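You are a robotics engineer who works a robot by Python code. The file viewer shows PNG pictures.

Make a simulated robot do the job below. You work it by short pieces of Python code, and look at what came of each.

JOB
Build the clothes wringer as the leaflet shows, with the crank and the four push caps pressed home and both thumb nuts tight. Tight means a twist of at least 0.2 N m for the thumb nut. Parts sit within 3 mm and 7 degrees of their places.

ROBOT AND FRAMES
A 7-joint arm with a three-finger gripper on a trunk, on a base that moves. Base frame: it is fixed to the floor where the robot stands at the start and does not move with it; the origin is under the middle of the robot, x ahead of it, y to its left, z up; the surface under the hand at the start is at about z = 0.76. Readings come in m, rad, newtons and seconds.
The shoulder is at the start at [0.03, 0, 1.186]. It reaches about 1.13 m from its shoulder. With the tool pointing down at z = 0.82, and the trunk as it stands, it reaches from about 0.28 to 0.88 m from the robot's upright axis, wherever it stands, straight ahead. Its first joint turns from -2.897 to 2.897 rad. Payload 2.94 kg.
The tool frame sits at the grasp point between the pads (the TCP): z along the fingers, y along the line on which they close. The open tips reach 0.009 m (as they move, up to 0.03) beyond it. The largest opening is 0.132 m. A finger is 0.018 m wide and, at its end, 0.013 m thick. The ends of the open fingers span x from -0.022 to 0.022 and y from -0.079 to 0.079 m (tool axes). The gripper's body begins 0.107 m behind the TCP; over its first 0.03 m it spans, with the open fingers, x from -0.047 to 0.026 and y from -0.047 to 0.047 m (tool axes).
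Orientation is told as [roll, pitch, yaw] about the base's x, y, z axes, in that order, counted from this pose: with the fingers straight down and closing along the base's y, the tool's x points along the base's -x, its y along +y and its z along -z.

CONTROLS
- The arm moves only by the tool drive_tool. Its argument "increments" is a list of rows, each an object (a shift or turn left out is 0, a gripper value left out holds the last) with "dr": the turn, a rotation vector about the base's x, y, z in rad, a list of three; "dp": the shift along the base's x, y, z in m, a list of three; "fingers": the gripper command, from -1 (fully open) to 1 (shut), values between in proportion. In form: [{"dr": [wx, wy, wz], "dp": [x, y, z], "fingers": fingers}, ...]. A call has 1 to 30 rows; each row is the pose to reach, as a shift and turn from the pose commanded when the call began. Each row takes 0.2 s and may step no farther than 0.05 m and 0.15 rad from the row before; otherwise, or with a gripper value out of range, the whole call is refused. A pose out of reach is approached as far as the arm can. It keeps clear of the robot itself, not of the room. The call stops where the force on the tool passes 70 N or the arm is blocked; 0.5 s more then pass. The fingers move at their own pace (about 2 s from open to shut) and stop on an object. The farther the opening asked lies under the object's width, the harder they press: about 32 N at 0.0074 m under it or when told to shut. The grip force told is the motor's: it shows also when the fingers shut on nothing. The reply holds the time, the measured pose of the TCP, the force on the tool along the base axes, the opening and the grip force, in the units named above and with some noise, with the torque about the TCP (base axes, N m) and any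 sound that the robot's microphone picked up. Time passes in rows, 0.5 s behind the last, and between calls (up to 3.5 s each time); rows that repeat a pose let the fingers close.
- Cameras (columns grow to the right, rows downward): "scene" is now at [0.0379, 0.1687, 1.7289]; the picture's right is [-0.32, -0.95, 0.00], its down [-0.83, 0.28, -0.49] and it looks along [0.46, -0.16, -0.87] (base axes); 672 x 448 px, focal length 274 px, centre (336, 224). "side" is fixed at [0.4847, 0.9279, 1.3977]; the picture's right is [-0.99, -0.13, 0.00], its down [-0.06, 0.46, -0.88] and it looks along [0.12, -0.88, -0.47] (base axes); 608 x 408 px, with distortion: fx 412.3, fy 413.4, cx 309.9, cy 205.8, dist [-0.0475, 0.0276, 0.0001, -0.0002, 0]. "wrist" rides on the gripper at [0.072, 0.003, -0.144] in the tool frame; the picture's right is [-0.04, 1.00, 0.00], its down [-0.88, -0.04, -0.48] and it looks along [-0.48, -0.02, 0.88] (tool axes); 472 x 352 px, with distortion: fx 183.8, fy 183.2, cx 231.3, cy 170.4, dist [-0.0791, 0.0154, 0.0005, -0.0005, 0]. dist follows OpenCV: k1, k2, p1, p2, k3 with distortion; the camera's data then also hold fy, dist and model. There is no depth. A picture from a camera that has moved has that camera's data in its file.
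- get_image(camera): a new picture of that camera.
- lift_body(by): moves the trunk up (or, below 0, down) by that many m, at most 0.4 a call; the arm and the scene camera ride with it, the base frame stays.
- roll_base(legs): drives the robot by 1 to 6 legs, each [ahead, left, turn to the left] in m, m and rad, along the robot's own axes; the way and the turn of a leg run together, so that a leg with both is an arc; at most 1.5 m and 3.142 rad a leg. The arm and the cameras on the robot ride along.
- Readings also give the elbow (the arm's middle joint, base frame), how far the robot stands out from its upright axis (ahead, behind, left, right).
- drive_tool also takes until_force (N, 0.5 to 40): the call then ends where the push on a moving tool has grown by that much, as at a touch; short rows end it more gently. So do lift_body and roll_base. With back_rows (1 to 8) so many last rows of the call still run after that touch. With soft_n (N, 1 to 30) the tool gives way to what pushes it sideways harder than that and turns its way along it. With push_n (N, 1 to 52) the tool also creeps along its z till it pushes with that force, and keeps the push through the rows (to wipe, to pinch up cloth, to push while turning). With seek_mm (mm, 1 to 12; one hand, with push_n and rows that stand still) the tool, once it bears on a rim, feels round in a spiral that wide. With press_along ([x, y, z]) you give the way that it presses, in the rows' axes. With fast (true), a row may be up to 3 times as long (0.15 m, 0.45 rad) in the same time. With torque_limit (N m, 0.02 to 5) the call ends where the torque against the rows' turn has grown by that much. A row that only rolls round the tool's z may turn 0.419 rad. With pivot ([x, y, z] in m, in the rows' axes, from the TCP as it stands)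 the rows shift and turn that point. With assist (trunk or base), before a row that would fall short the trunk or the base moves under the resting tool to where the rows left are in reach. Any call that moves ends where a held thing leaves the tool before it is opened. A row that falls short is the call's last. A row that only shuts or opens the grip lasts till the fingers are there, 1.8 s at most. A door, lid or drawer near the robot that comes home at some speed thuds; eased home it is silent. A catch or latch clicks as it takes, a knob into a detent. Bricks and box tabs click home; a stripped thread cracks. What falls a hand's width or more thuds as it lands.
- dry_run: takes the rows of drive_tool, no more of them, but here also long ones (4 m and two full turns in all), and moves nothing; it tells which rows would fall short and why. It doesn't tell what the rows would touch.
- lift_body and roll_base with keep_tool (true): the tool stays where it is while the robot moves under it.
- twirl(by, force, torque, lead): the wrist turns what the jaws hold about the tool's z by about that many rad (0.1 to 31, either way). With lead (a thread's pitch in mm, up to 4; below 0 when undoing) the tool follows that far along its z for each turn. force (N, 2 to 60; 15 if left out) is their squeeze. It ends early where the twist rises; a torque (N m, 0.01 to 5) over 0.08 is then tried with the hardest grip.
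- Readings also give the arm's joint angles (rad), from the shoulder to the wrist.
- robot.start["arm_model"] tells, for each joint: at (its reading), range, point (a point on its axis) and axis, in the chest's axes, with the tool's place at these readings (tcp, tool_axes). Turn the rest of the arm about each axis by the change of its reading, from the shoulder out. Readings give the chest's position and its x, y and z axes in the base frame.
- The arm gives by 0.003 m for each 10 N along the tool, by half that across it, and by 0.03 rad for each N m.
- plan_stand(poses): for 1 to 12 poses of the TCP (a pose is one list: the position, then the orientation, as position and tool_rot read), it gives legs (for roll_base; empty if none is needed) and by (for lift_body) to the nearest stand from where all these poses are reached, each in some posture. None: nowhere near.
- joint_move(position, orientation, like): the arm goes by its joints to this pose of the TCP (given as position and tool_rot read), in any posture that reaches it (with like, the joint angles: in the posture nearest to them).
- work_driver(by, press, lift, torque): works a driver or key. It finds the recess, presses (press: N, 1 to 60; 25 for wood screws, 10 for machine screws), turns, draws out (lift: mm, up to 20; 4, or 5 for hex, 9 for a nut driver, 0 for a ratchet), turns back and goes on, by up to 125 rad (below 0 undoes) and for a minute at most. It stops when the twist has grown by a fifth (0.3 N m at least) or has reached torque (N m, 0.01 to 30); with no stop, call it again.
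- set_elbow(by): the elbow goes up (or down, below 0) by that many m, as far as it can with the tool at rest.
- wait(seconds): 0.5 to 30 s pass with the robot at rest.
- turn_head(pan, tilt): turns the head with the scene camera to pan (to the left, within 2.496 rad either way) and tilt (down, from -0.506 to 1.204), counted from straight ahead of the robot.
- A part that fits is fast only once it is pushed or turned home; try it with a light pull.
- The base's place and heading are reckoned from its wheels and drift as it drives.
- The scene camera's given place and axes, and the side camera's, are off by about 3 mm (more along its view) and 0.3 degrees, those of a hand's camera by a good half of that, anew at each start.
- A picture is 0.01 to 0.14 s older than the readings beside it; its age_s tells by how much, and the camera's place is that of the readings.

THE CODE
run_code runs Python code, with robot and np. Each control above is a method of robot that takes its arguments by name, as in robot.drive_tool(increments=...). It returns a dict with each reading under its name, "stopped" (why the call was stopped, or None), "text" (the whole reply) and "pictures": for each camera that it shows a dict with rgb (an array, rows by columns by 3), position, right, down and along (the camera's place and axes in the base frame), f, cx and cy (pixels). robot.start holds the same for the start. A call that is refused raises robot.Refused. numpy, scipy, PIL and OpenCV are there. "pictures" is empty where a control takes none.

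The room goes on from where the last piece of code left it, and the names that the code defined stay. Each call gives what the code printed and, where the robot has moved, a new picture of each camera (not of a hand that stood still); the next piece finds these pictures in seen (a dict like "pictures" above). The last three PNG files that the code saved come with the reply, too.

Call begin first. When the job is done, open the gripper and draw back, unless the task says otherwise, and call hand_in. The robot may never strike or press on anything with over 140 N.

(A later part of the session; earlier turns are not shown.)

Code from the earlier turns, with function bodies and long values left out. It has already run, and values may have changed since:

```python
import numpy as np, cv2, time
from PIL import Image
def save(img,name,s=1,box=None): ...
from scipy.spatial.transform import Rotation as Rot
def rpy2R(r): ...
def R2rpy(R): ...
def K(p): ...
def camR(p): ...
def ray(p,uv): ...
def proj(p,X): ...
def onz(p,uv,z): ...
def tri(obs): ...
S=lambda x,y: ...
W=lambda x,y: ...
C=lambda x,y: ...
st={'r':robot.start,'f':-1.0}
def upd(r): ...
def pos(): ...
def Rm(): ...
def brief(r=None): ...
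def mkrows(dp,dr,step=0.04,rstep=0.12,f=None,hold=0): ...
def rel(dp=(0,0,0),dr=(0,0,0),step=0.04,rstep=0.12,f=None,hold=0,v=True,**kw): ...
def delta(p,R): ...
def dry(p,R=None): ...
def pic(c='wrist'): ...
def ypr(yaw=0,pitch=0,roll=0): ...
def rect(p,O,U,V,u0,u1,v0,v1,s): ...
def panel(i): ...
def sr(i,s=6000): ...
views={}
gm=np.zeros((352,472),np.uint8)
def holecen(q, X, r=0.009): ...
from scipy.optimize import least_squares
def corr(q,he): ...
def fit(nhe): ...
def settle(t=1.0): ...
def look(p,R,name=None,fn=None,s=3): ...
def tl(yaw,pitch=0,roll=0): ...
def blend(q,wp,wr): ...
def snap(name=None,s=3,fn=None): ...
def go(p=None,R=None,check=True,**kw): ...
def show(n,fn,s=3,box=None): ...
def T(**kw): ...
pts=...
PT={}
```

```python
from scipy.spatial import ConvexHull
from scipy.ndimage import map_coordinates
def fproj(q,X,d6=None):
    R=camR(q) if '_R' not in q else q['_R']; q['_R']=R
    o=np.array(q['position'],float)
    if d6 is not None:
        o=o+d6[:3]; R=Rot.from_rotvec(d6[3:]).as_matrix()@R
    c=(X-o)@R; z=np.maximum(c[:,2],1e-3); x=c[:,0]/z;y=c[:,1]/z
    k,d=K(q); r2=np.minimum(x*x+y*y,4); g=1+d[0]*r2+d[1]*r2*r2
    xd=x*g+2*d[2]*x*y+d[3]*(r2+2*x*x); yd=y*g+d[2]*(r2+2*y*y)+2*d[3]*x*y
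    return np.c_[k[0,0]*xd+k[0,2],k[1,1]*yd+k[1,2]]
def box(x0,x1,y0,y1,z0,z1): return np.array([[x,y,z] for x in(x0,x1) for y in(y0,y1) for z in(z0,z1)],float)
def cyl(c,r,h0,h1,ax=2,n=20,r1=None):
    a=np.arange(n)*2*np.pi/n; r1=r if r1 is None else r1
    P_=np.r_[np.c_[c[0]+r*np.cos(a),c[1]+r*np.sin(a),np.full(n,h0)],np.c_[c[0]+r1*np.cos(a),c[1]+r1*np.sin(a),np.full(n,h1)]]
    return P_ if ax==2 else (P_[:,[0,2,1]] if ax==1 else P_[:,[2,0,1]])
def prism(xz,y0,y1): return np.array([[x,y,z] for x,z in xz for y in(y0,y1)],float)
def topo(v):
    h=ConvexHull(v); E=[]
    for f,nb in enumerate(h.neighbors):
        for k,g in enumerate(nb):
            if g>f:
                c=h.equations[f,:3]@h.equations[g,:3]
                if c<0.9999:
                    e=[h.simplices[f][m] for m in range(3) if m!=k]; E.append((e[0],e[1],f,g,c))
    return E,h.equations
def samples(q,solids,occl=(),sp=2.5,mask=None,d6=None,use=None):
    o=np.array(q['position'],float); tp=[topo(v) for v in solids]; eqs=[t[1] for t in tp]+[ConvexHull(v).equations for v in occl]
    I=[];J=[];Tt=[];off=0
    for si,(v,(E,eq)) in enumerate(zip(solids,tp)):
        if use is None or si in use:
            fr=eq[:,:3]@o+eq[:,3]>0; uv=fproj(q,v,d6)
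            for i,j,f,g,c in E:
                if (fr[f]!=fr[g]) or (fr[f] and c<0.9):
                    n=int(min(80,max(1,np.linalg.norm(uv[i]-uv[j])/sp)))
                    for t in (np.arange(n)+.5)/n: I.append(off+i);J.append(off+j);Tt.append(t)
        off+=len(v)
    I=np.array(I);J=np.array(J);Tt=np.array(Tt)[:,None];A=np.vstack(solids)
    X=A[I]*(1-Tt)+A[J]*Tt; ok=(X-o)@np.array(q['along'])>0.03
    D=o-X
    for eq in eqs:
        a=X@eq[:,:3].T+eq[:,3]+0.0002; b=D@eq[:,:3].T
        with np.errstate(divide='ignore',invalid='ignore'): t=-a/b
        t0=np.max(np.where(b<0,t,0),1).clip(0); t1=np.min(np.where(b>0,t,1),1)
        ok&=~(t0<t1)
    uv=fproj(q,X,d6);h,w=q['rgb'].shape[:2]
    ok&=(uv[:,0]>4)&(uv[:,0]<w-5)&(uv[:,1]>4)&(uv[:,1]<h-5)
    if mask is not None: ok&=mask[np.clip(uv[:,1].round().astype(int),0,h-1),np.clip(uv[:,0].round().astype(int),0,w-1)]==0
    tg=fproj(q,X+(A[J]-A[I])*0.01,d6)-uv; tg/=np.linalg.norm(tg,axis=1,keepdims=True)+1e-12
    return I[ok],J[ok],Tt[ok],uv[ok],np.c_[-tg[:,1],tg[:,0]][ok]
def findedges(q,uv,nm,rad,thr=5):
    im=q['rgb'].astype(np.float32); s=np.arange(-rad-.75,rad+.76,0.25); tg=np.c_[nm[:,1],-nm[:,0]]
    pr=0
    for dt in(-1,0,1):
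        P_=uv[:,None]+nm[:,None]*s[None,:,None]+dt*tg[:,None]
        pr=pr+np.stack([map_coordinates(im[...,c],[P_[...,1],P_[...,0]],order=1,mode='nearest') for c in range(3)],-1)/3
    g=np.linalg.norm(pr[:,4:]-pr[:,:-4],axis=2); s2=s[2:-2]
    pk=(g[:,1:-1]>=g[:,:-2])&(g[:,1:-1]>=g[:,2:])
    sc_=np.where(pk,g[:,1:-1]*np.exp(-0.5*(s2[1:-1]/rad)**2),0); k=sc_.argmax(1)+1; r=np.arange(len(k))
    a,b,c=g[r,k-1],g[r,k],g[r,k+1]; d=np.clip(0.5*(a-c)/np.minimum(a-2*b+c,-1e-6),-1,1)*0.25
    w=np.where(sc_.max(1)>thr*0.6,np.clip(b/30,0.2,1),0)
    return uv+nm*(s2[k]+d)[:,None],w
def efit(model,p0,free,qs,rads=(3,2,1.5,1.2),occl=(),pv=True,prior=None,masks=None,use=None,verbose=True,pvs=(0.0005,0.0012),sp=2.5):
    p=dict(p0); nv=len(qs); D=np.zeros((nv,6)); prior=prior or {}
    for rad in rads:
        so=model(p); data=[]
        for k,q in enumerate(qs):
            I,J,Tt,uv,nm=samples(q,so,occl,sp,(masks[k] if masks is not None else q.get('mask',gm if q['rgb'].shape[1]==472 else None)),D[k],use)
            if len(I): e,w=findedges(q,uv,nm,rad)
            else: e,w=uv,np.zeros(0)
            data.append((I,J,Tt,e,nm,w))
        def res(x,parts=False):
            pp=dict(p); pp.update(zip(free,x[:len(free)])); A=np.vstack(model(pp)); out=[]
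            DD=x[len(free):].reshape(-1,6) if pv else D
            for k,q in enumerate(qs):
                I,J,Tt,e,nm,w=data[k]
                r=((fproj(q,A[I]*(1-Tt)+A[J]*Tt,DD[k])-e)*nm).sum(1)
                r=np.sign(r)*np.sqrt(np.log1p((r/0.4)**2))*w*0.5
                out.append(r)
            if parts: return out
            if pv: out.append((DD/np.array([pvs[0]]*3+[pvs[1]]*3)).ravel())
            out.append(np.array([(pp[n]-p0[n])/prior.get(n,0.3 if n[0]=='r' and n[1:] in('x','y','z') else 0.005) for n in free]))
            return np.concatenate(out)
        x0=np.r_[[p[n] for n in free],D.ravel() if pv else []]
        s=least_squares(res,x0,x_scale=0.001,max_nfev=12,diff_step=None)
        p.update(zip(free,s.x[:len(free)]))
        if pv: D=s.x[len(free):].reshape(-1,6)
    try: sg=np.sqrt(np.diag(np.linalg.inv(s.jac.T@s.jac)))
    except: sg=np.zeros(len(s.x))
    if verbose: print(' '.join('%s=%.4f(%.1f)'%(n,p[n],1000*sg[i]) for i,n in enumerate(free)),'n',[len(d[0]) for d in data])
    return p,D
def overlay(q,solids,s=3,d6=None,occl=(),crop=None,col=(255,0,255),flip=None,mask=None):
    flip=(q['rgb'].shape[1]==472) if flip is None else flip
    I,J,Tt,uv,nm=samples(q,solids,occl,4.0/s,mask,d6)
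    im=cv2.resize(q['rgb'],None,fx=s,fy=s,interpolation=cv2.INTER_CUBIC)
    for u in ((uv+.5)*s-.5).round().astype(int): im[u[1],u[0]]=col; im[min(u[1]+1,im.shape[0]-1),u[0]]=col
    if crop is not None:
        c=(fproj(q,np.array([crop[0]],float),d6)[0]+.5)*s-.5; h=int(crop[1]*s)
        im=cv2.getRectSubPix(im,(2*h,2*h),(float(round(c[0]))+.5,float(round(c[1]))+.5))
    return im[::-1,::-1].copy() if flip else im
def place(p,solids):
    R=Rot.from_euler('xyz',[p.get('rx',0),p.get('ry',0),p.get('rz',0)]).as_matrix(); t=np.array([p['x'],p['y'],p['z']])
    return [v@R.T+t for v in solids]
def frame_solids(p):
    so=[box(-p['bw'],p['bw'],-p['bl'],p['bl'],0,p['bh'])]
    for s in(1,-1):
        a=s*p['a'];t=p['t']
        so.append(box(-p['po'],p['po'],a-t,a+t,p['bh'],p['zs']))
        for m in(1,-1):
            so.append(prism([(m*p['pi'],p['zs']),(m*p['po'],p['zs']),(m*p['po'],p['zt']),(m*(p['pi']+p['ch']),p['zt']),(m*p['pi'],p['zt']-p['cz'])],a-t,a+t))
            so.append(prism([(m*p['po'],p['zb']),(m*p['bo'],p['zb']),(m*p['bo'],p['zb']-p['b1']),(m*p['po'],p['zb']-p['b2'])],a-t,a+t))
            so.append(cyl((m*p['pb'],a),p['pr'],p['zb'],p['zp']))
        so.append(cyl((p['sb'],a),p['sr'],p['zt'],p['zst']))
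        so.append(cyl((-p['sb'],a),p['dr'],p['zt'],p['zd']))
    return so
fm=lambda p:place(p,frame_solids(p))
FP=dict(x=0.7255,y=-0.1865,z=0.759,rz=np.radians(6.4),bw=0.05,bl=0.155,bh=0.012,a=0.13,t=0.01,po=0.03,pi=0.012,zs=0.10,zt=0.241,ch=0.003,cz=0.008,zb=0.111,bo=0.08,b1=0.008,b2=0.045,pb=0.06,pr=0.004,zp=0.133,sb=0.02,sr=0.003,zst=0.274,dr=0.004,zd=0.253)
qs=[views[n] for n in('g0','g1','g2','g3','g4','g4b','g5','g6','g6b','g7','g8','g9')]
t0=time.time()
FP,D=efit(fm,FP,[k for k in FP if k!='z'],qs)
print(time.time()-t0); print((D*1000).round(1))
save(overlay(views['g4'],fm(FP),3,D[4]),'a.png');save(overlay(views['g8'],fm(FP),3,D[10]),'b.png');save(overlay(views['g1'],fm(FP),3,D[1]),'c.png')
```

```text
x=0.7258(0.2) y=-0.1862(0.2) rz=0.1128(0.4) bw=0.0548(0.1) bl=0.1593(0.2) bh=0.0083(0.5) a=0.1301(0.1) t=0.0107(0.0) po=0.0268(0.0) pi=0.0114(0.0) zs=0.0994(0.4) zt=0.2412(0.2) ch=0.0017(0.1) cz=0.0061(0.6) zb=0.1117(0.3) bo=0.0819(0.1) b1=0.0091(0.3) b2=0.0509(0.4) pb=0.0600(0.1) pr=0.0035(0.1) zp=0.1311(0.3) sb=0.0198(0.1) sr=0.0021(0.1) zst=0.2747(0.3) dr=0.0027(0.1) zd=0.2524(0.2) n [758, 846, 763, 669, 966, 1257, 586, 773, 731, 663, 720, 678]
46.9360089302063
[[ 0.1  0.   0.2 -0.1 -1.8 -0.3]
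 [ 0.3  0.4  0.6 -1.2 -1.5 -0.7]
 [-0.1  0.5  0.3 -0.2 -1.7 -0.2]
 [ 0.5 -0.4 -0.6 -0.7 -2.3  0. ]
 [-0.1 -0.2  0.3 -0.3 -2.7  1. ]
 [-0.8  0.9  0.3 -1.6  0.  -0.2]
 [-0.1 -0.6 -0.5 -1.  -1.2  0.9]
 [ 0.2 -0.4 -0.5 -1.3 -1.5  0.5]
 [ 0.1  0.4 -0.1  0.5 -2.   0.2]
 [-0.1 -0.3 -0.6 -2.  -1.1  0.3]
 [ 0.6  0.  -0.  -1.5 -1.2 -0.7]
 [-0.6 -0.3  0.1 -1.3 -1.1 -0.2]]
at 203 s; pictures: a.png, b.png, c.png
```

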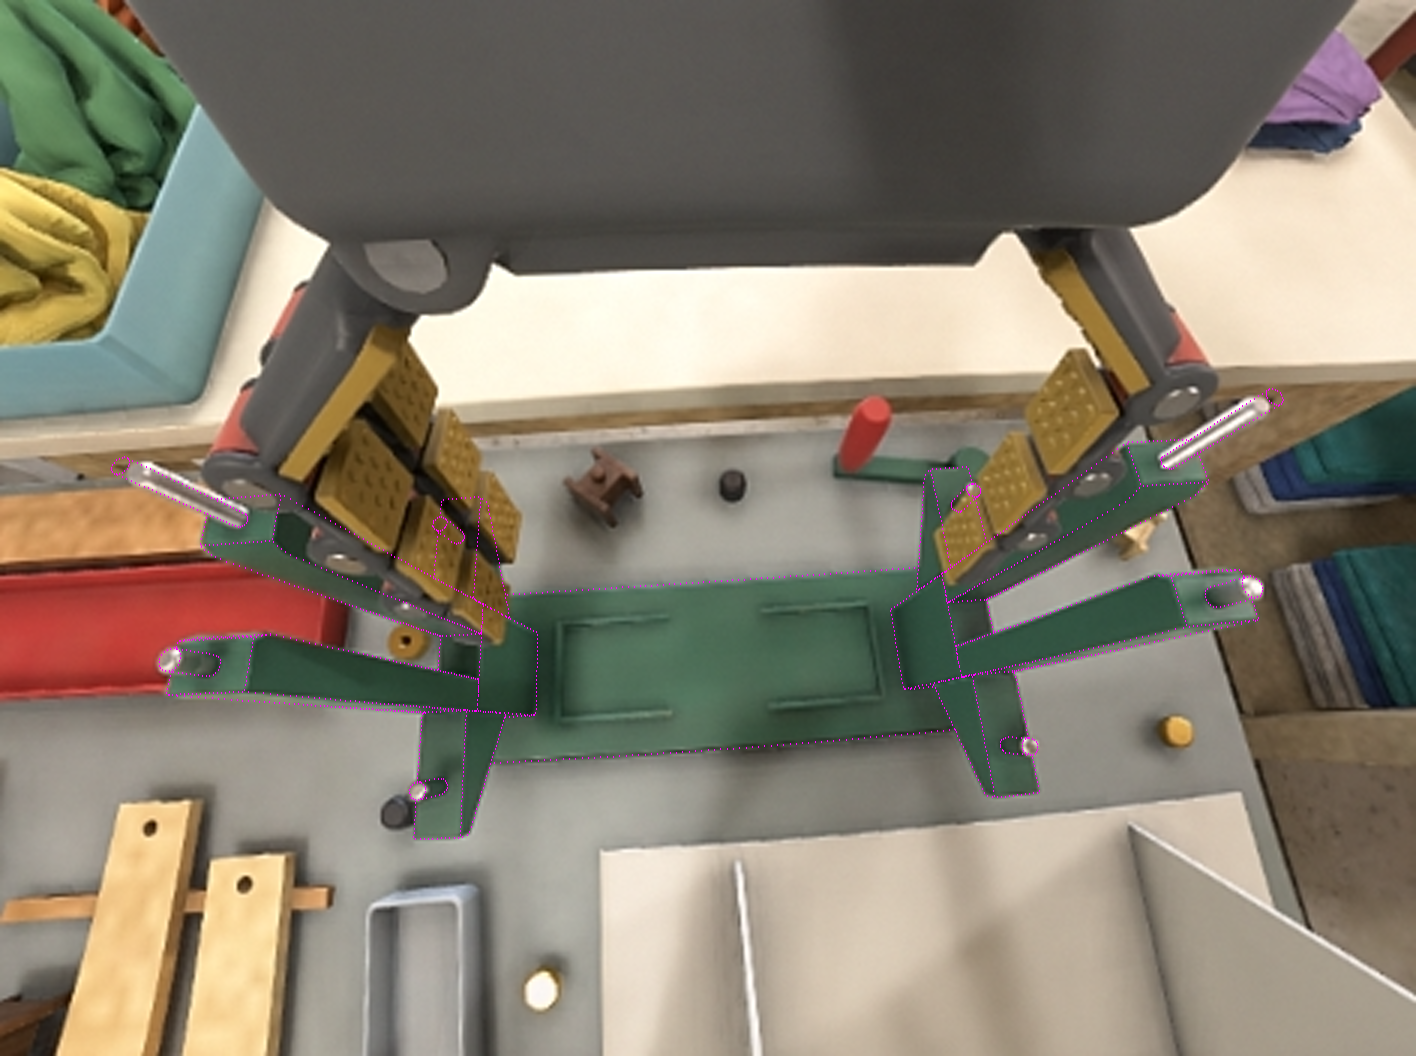

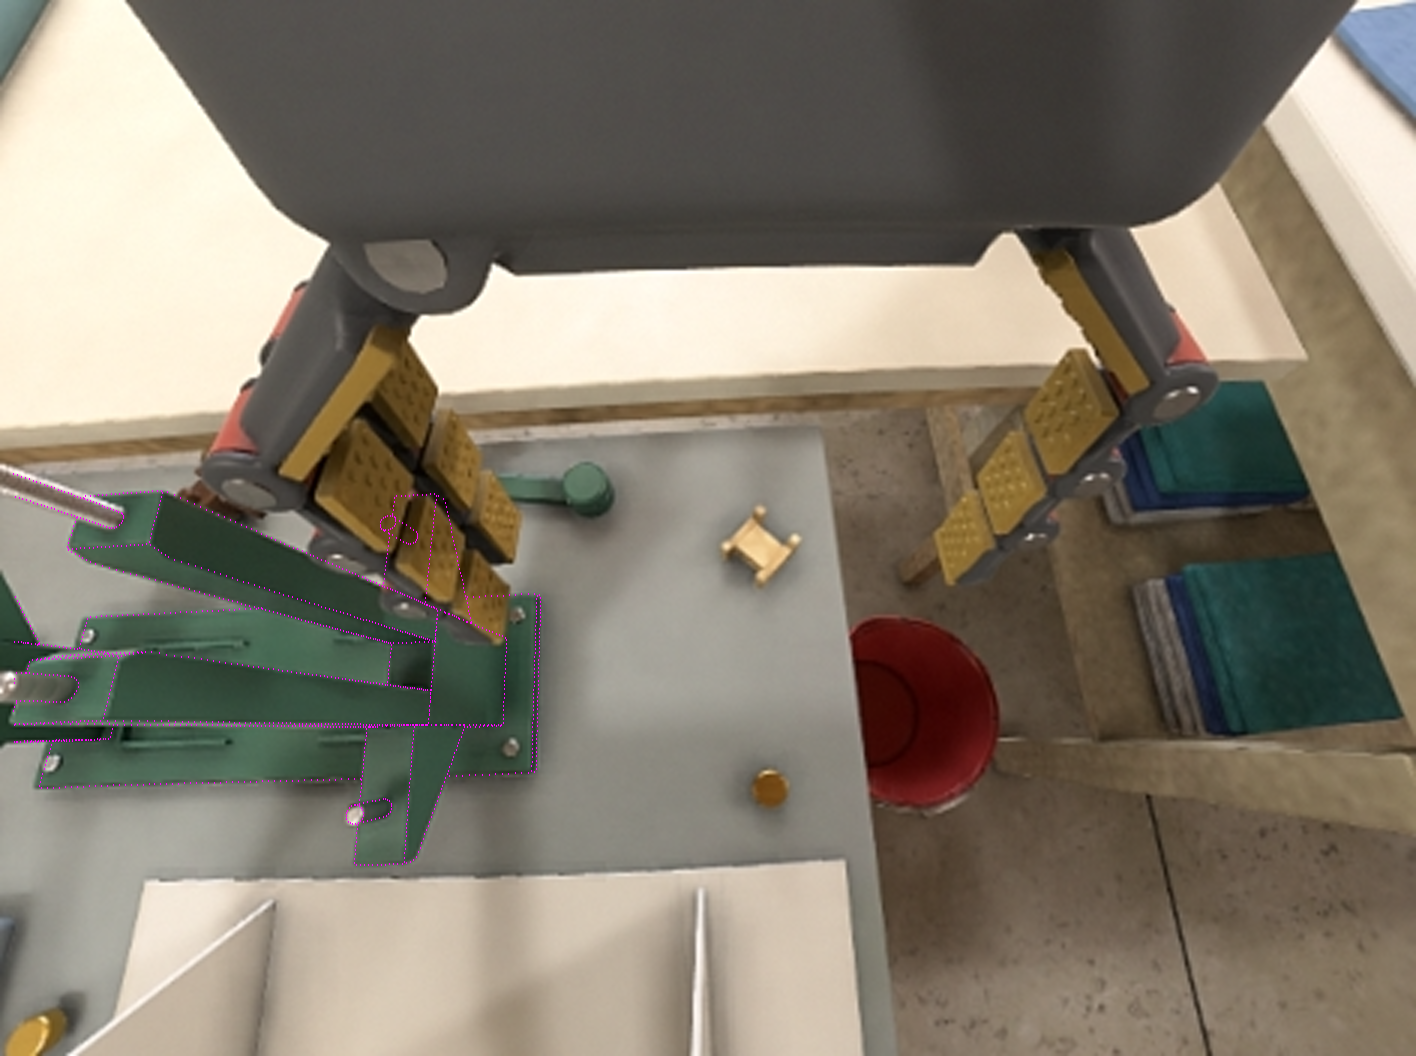

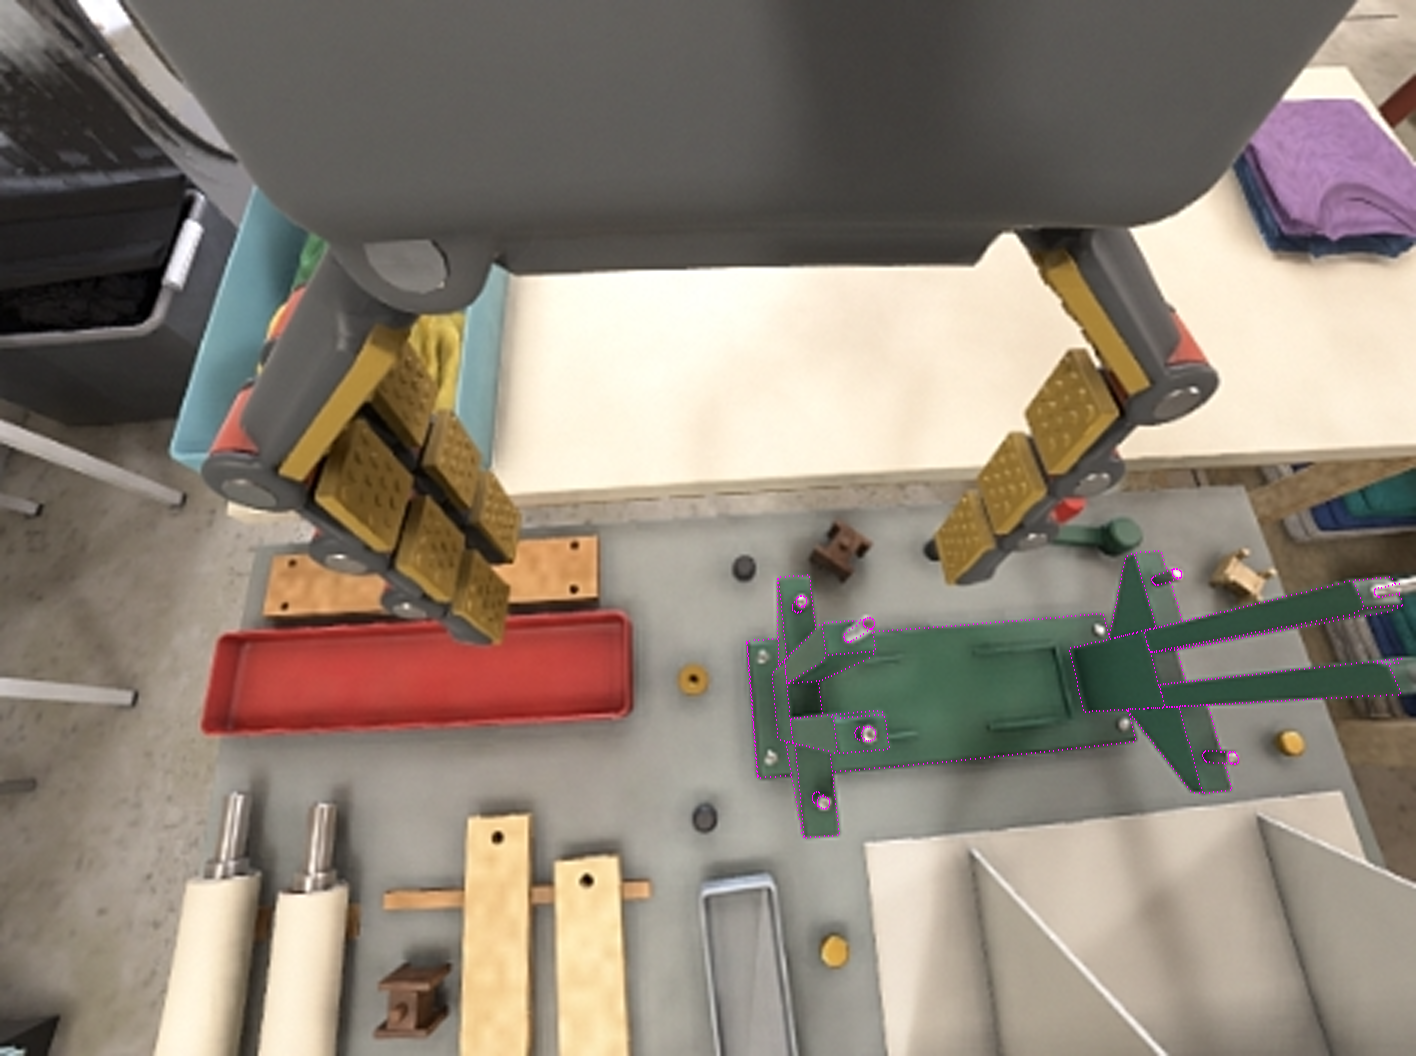

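```python
def fcmd(w): return float(np.clip(1-2*w/0.132,-1,1))
def grip(w=None,f=None,n=1,v=True):
    f=fcmd(w) if f is None else f
    r=upd(robot.drive_tool(increments=[{'fingers':f}]*n)); st['f']=f
    if v: brief()
    return r
go([0.765,-0.45,0.83],tl(6.4,0))
tipz={}
for w in (0.08,0.06,0.045,0.03,0.015,0.0):
    grip(w if w>0 else 0.003,n=2,v=False); settle(0.5)
    q=snap('w%d'%round(w*1000))
    go([0.765,-0.45,0.80],None,v=False)
    r=rel([0,0,-0.03],step=0.0015,until_force=3,v=False)
    r=settle(0.5); q=snap(); tipz[w]=(q['tcp'][2],r['mean force'],r['gripper_width']); print(w,tipz[w])
    go([0.765,-0.45,0.83],None,v=False)
save(np.vstack([np.hstack([views['w%d'%w]['rgb'][::-1,::-1][60:260,110:370] for w in ws]) for ws in((80,60,45),(30,15,0))]),'a.png',2)
```

```text
p [ 0.7636 -0.4494  0.8303] rpy [ 0.001 -0.005  0.107] F [-0.7, 1.2, 0.5] T [-0.02, 0.02, -0.02] w 0.132 0.0 stop: None ["joints allow a turn about the tool's z of: [3.316, -2.618]"]
p [ 0.7666 -0.4496  0.8072] rpy [ 0.037 -0.013  0.119] F [0.5, -0.3, 4.1] T [0.2, -0.11, -0.01] w 0.0806 0.3 stop: stopped in row 3: the force on the tool changed by as much as was asked; the commanded pose now lies on the row's line, as far along as the tool got ["joints allow a turn about the tool's z of: [3.316, -2.443]", "stopped in row 3: the force on the tool changed by as much as was asked; the commanded pose now lies on the row's line, as far along as the tool got"]
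0.08 (np.float64(0.8070194425784969), [0.61, 0.18, 4.04], 0.0806)
p [ 0.7677 -0.4495  0.7898] rpy [ 0.027 -0.008  0.119] F [-0.3, -0.4, 0.0] T [-0.06, 0.01, -0.05] w 0.0599 0.0 stop: stopped in row 9: the force on the tool changed by as much as was asked; the commanded pose now lies on the row's line, as far along as the tool got ["joints allow a turn about the tool's z of: [3.316, -2.443]", "stopped in row 9: the force on the tool changed by as much as was asked; the commanded pose now lies on the row's line, as far along as the tool got"]
0.06 (np.float64(0.7900469574608289), [-0.15, 0.31, 0.35], 0.0599)
p [ 0.7627 -0.4473  0.79  ] rpy [ 0.028 -0.008  0.12 ] F [0.2, -0.2, 1.0] T [-0.03, 0.0, 0.03] w 0.045 0.1 stop: stopped in row 9: the force on the tool changed by as much as was asked; the commanded pose now lies on the row's line, as far along as the tool got ["joints allow a turn about the tool's z of: [3.316, -2.443]", "stopped in row 9: the force on the tool changed by as much as was asked; the commanded pose now lies on the row's line, as far along as the tool got"]
0.045 (np.float64(0.7903756173475112), [0.12, -0.11, 0.58], 0.045)
p [ 0.7634 -0.4509  0.7905] rpy [ 0.028 -0.007  0.12 ] F [0.0, 0.7, -0.1] T [0.0, 0.03, 0.01] w 0.0301 0.1 stop: stopped in row 9: the force on the tool changed by as much as was asked; the commanded pose now lies on the row's line, as far along as the tool got ["joints allow a turn about the tool's z of: [3.316, -2.443]", "stopped in row 9: the force on the tool changed by as much as was asked; the commanded pose now lies on the row's line, as far along as the tool got"]
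0.03 (np.float64(0.7907809139452673), [-0.38, 0.08, -0.12], 0.0301)
p [ 0.7658 -0.4495  0.7889] rpy [ 0.028 -0.007  0.12 ] F [-0.7, -1.0, 1.4] T [-0.08, 0.02, -0.03] w 0.0153 0.0 stop: stopped in row 9: the force on the tool changed by as much as was asked; the commanded pose now lies on the row's line, as far along as the tool got ["joints allow a turn about the tool's z of: [3.316, -2.443]", "stopped in row 9: the force on the tool changed by as much as was asked; the commanded pose now lies on the row's line, as far along as the tool got"]
0.015 (np.float64(0.7889622065260284), [-0.5, -0.11, 1.41], 0.0153)
p [ 0.7665 -0.4499  0.7865] rpy [ 0.03  -0.007  0.12 ] F [-0.3, 0.6, 0.2] T [-0.02, -0.01, -0.01] w 0.0022 0.1 stop: stopped in row 11: the force on the tool changed by as much as was asked; the commanded pose now lies on the row's line, as far along as the tool got ["joints allow a turn about the tool's z of: [3.316, -2.443]", "stopped in row 11: the force on the tool changed by as much as was asked; the commanded pose now lies on the row's line, as far along as the tool got"]
0.0 (np.float64(0.7869150468940844), [0.53, 0.11, 0.37], 0.0022)
at 239 s; pictures: scene, wrist, side, a.png
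```

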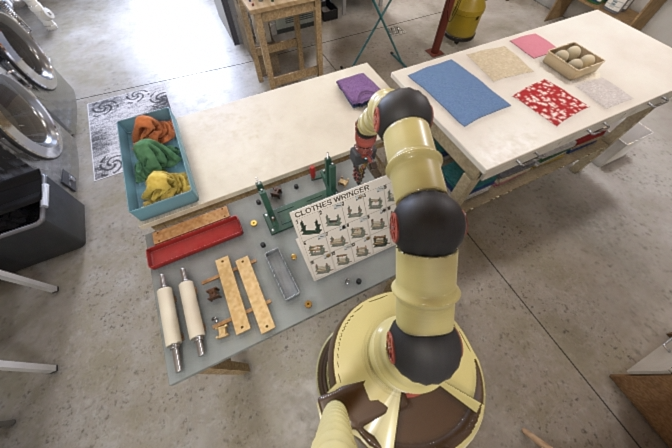

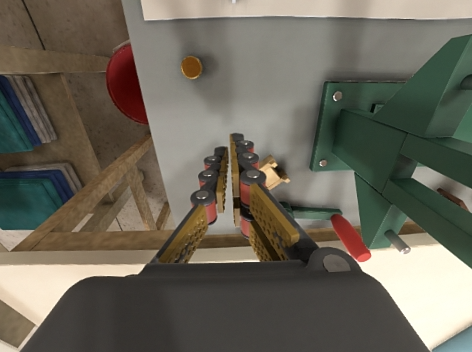

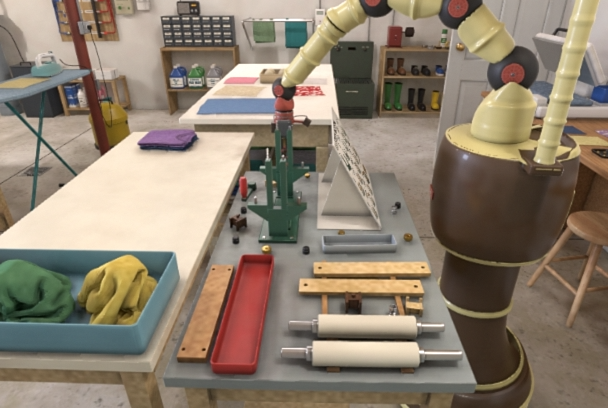

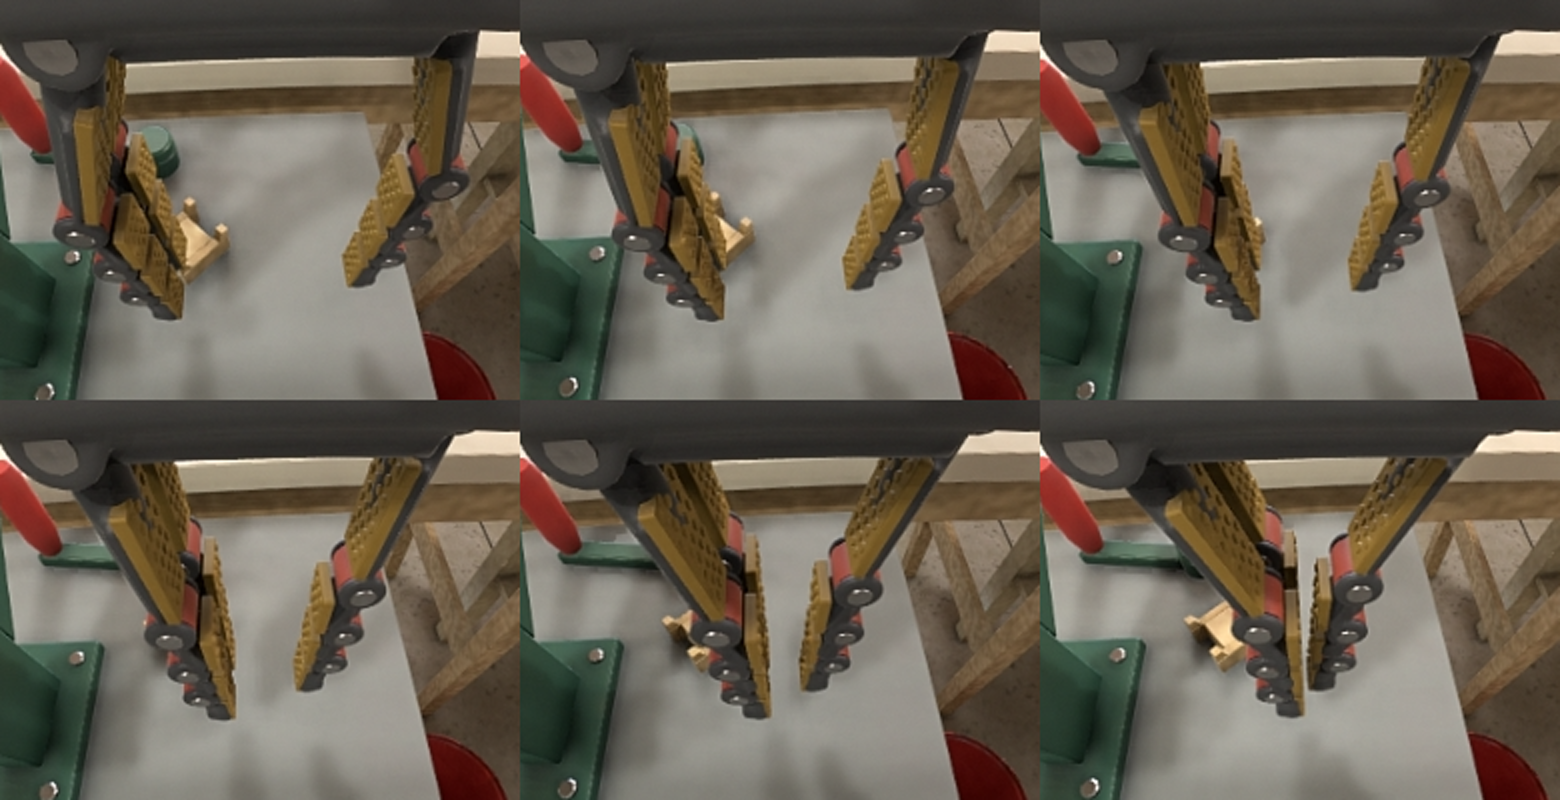

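```python
print(onz(views['g9'],W(750,555),0.78),onz(views['g8'],W(760,547),0.78))
print(tri([(views['g9'],W(795,543)),(views['g8'],W(795,539))]))
print(onz(st['q'],(272,170),0.78))
print([ (k,v['tcp'],R2rpy(v['R'])) for k,v in views.items() if k[0] in 'vw'])
ks=list(views)[-12:]
save(np.vstack([np.hstack([views[k]['rgb'][::-1,::-1] for k in kk]) for kk in (['g9',ks[0],ks[1]],ks[2:5])]),'a.png',1.2)
go([0.775,-0.45,0.88],tl(6.4,0)); grip(f=-1); settle(); snap('b0',3,'b.png');
```

```text
[ 0.833  -0.4797  0.78  ] [ 0.8323 -0.4806  0.78  ]
(array([ 0.8356, -0.5014,  0.7893]), [array([-0.2,  0. ]), array([ 0.2, -0. ])])
[ 0.772  -0.4083  0.78  ]
[('w80', array([ 0.7659, -0.4498,  0.83  ]), array([ 0.0025, -0.0023,  0.1071])), ('v13', array([ 0.7667, -0.4487,  0.807 ]), array([ 0.0303, -0.0109,  0.1183])), ('w60', array([ 0.763 , -0.4501,  0.8287]), array([ 0.0276, -0.0088,  0.1181])), ('v15', array([ 0.7676, -0.4493,  0.79  ]), array([ 0.0277, -0.0081,  0.1197])), ('w45', array([ 0.7657, -0.4526,  0.8301]), array([ 0.0283, -0.0079,  0.1202])), ('v17', array([ 0.7631, -0.4479,  0.7904]), array([ 0.0272, -0.0078,  0.1197])), ('w30', array([ 0.7668, -0.4492,  0.8305]), array([ 0.0283, -0.0074,  0.12  ])), ('v19', array([ 0.7636, -0.4489,  0.7908]), array([ 0.0281, -0.0074,  0.1204])), ('w15', array([ 0.7644, -0.451 ,  0.8306]), array([ 0.0294, -0.0073,  0.1196])), ('v21', array([ 0.7659, -0.449 ,  0.789 ]), array([ 0.028 , -0.0065,  0.1198])), ('w0', array([ 0.764 , -0.4502,  0.8297]), array([ 0.029 , -0.007 ,  0.1193])), ('v23', array([ 0.7669, -0.4495,  0.7869]), array([ 0.0299, -0.0072,  0.1198]))]
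p [ 0.7726 -0.4503  0.8808] rpy [-0.001  0.001  0.111] F [0.9, 0.5, -0.8] T [0.05, -0.02, 0.0] w 0.0022 0.1 stop: None ["joints allow a turn about the tool's z of: [3.316, -2.618]"]
p [ 0.7724 -0.4501  0.8811] rpy [0.001 0.001 0.111] F [-0.4, 0.1, 0.2] T [0.01, 0.03, -0.03] w 0.132 0.1 stop: None ['mean force: [0.14, 0.06, 0.01]', "joints allow a turn about the tool's z of: [3.316, -2.618]"]
at 244 s; pictures: scene, wrist, side, a.png, b.png
```

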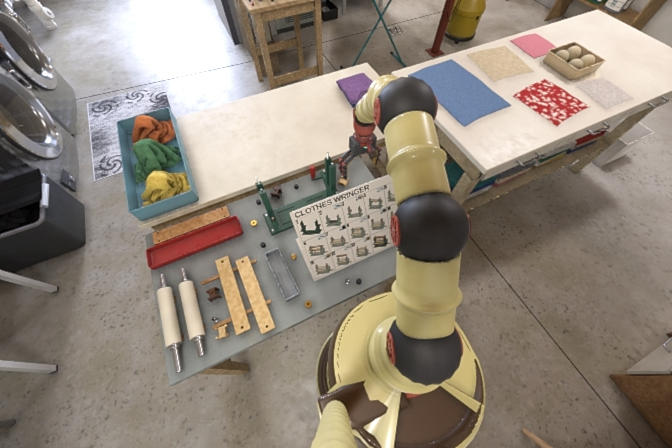

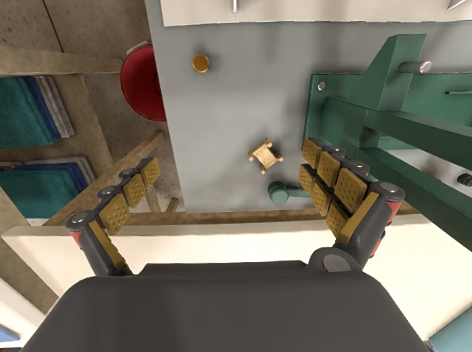

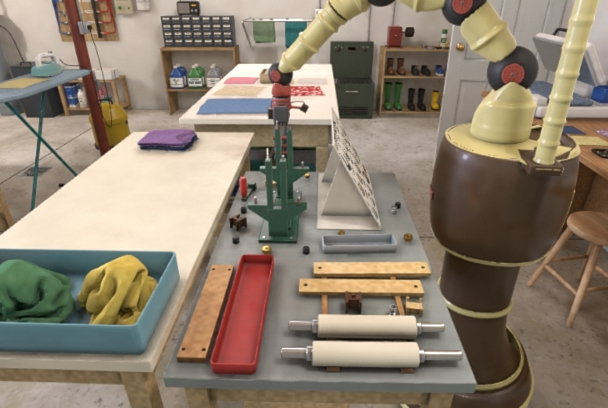

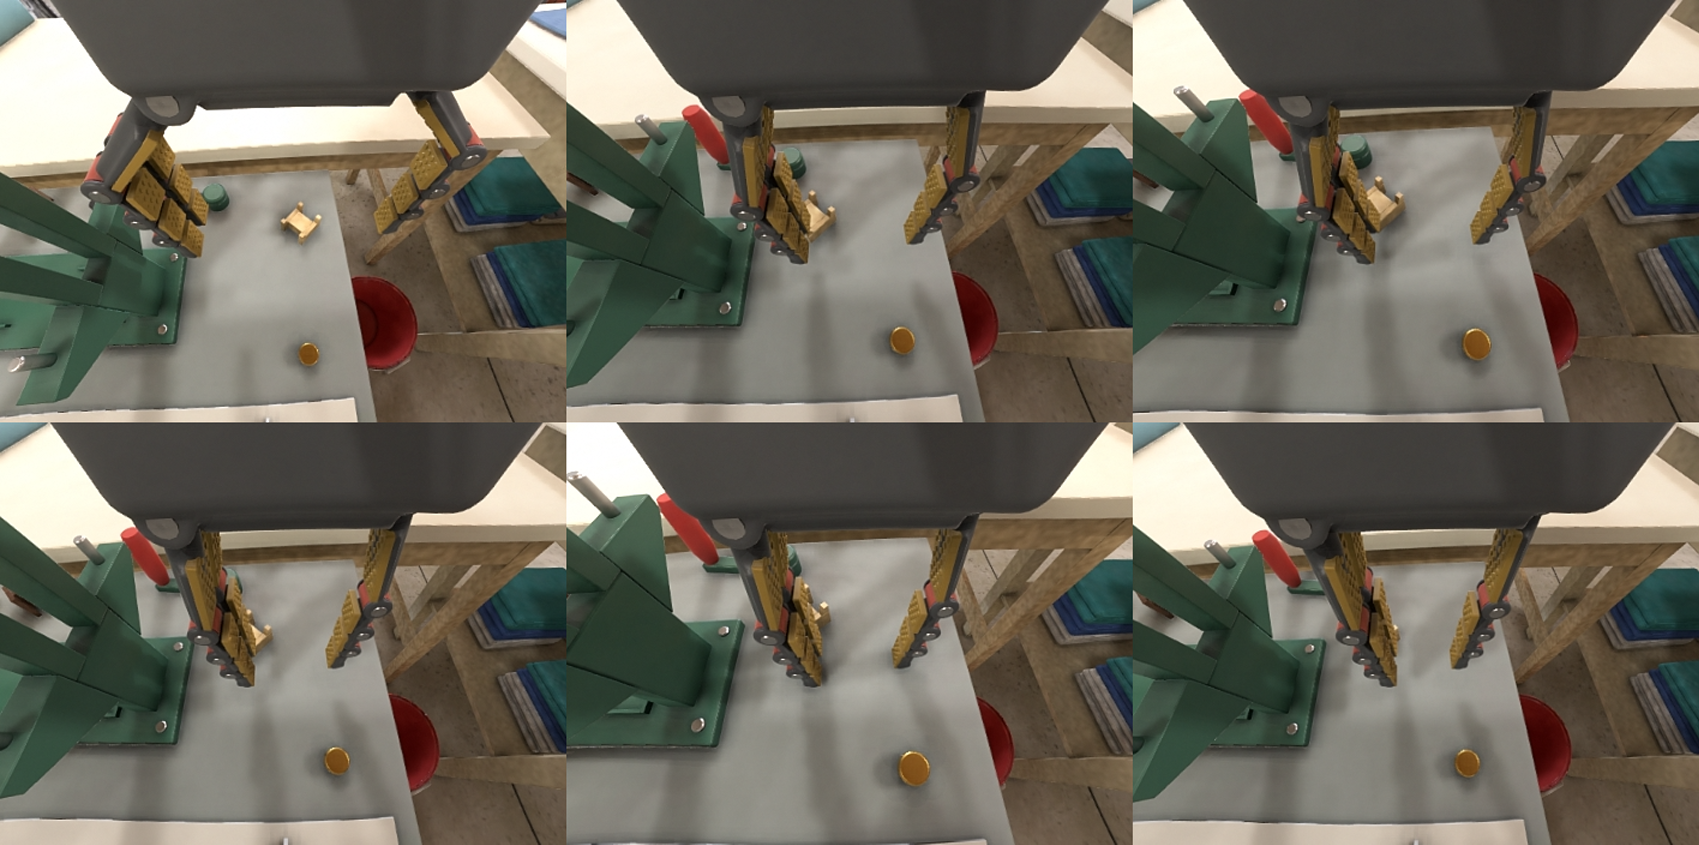

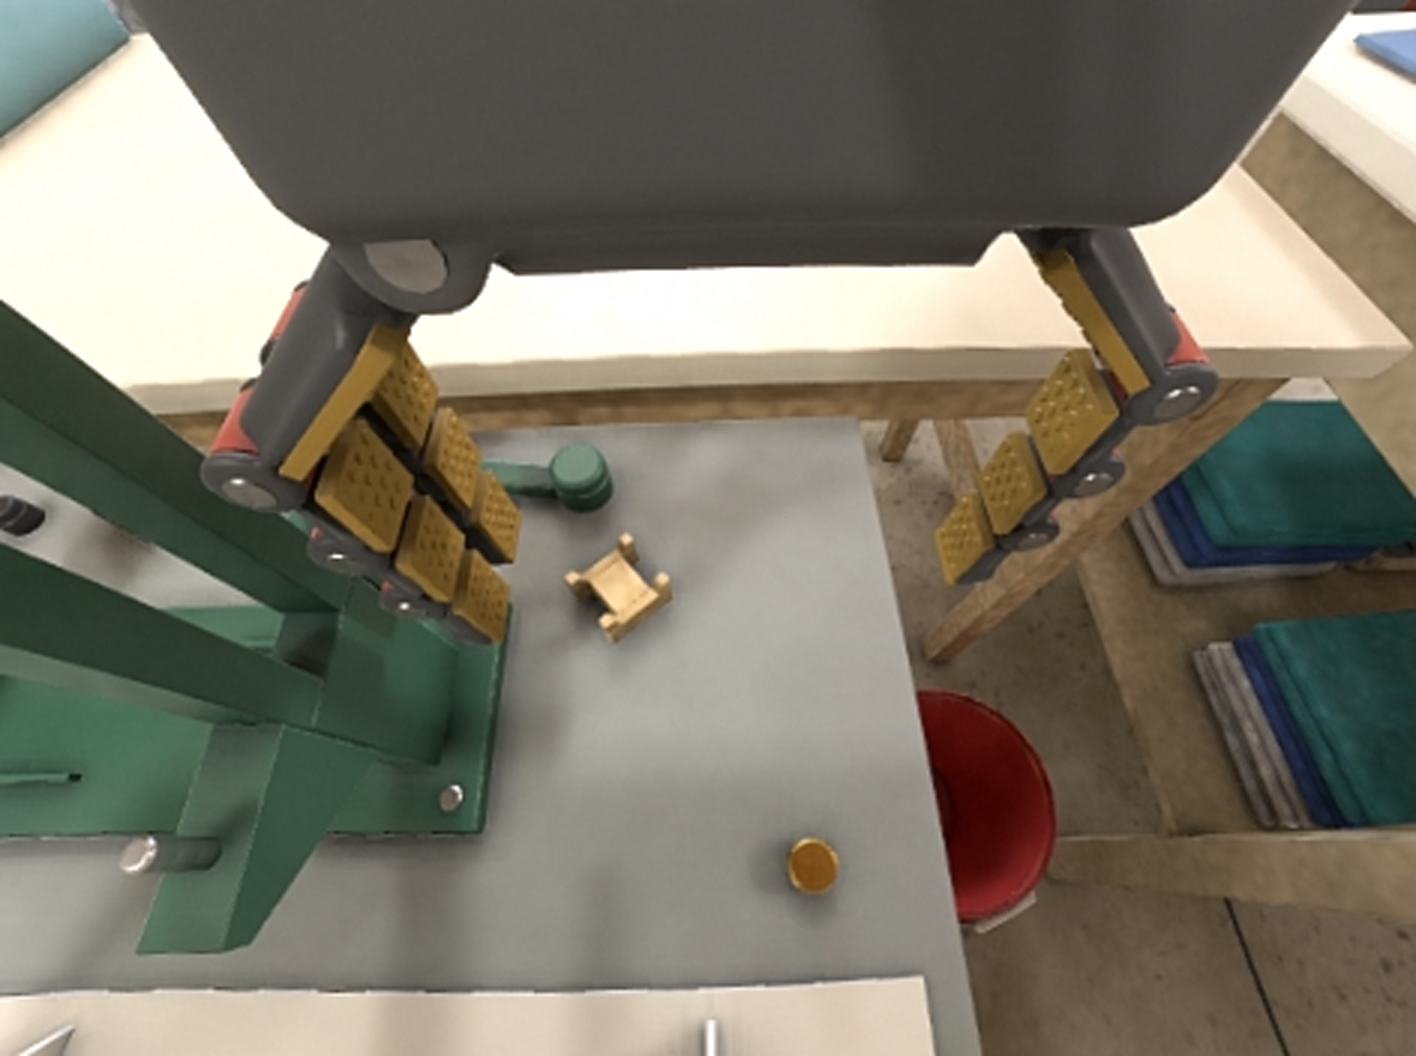

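```python
look([0.80,-0.46,0.87],tl(40,0),'b1')
look([0.83,-0.45,0.85],tl(90,0),'b2','a.png')
look([0.86,-0.42,0.85],tl(96,-25),'b3','b.png')
look([0.84,-0.45,0.85],tl(60,10),'b4')
look([0.80,-0.45,0.86],tl(6,-15),'b5','c.png')
```

```text
at 258 s; pictures: scene, wrist, side, a.png, b.png, c.png
```

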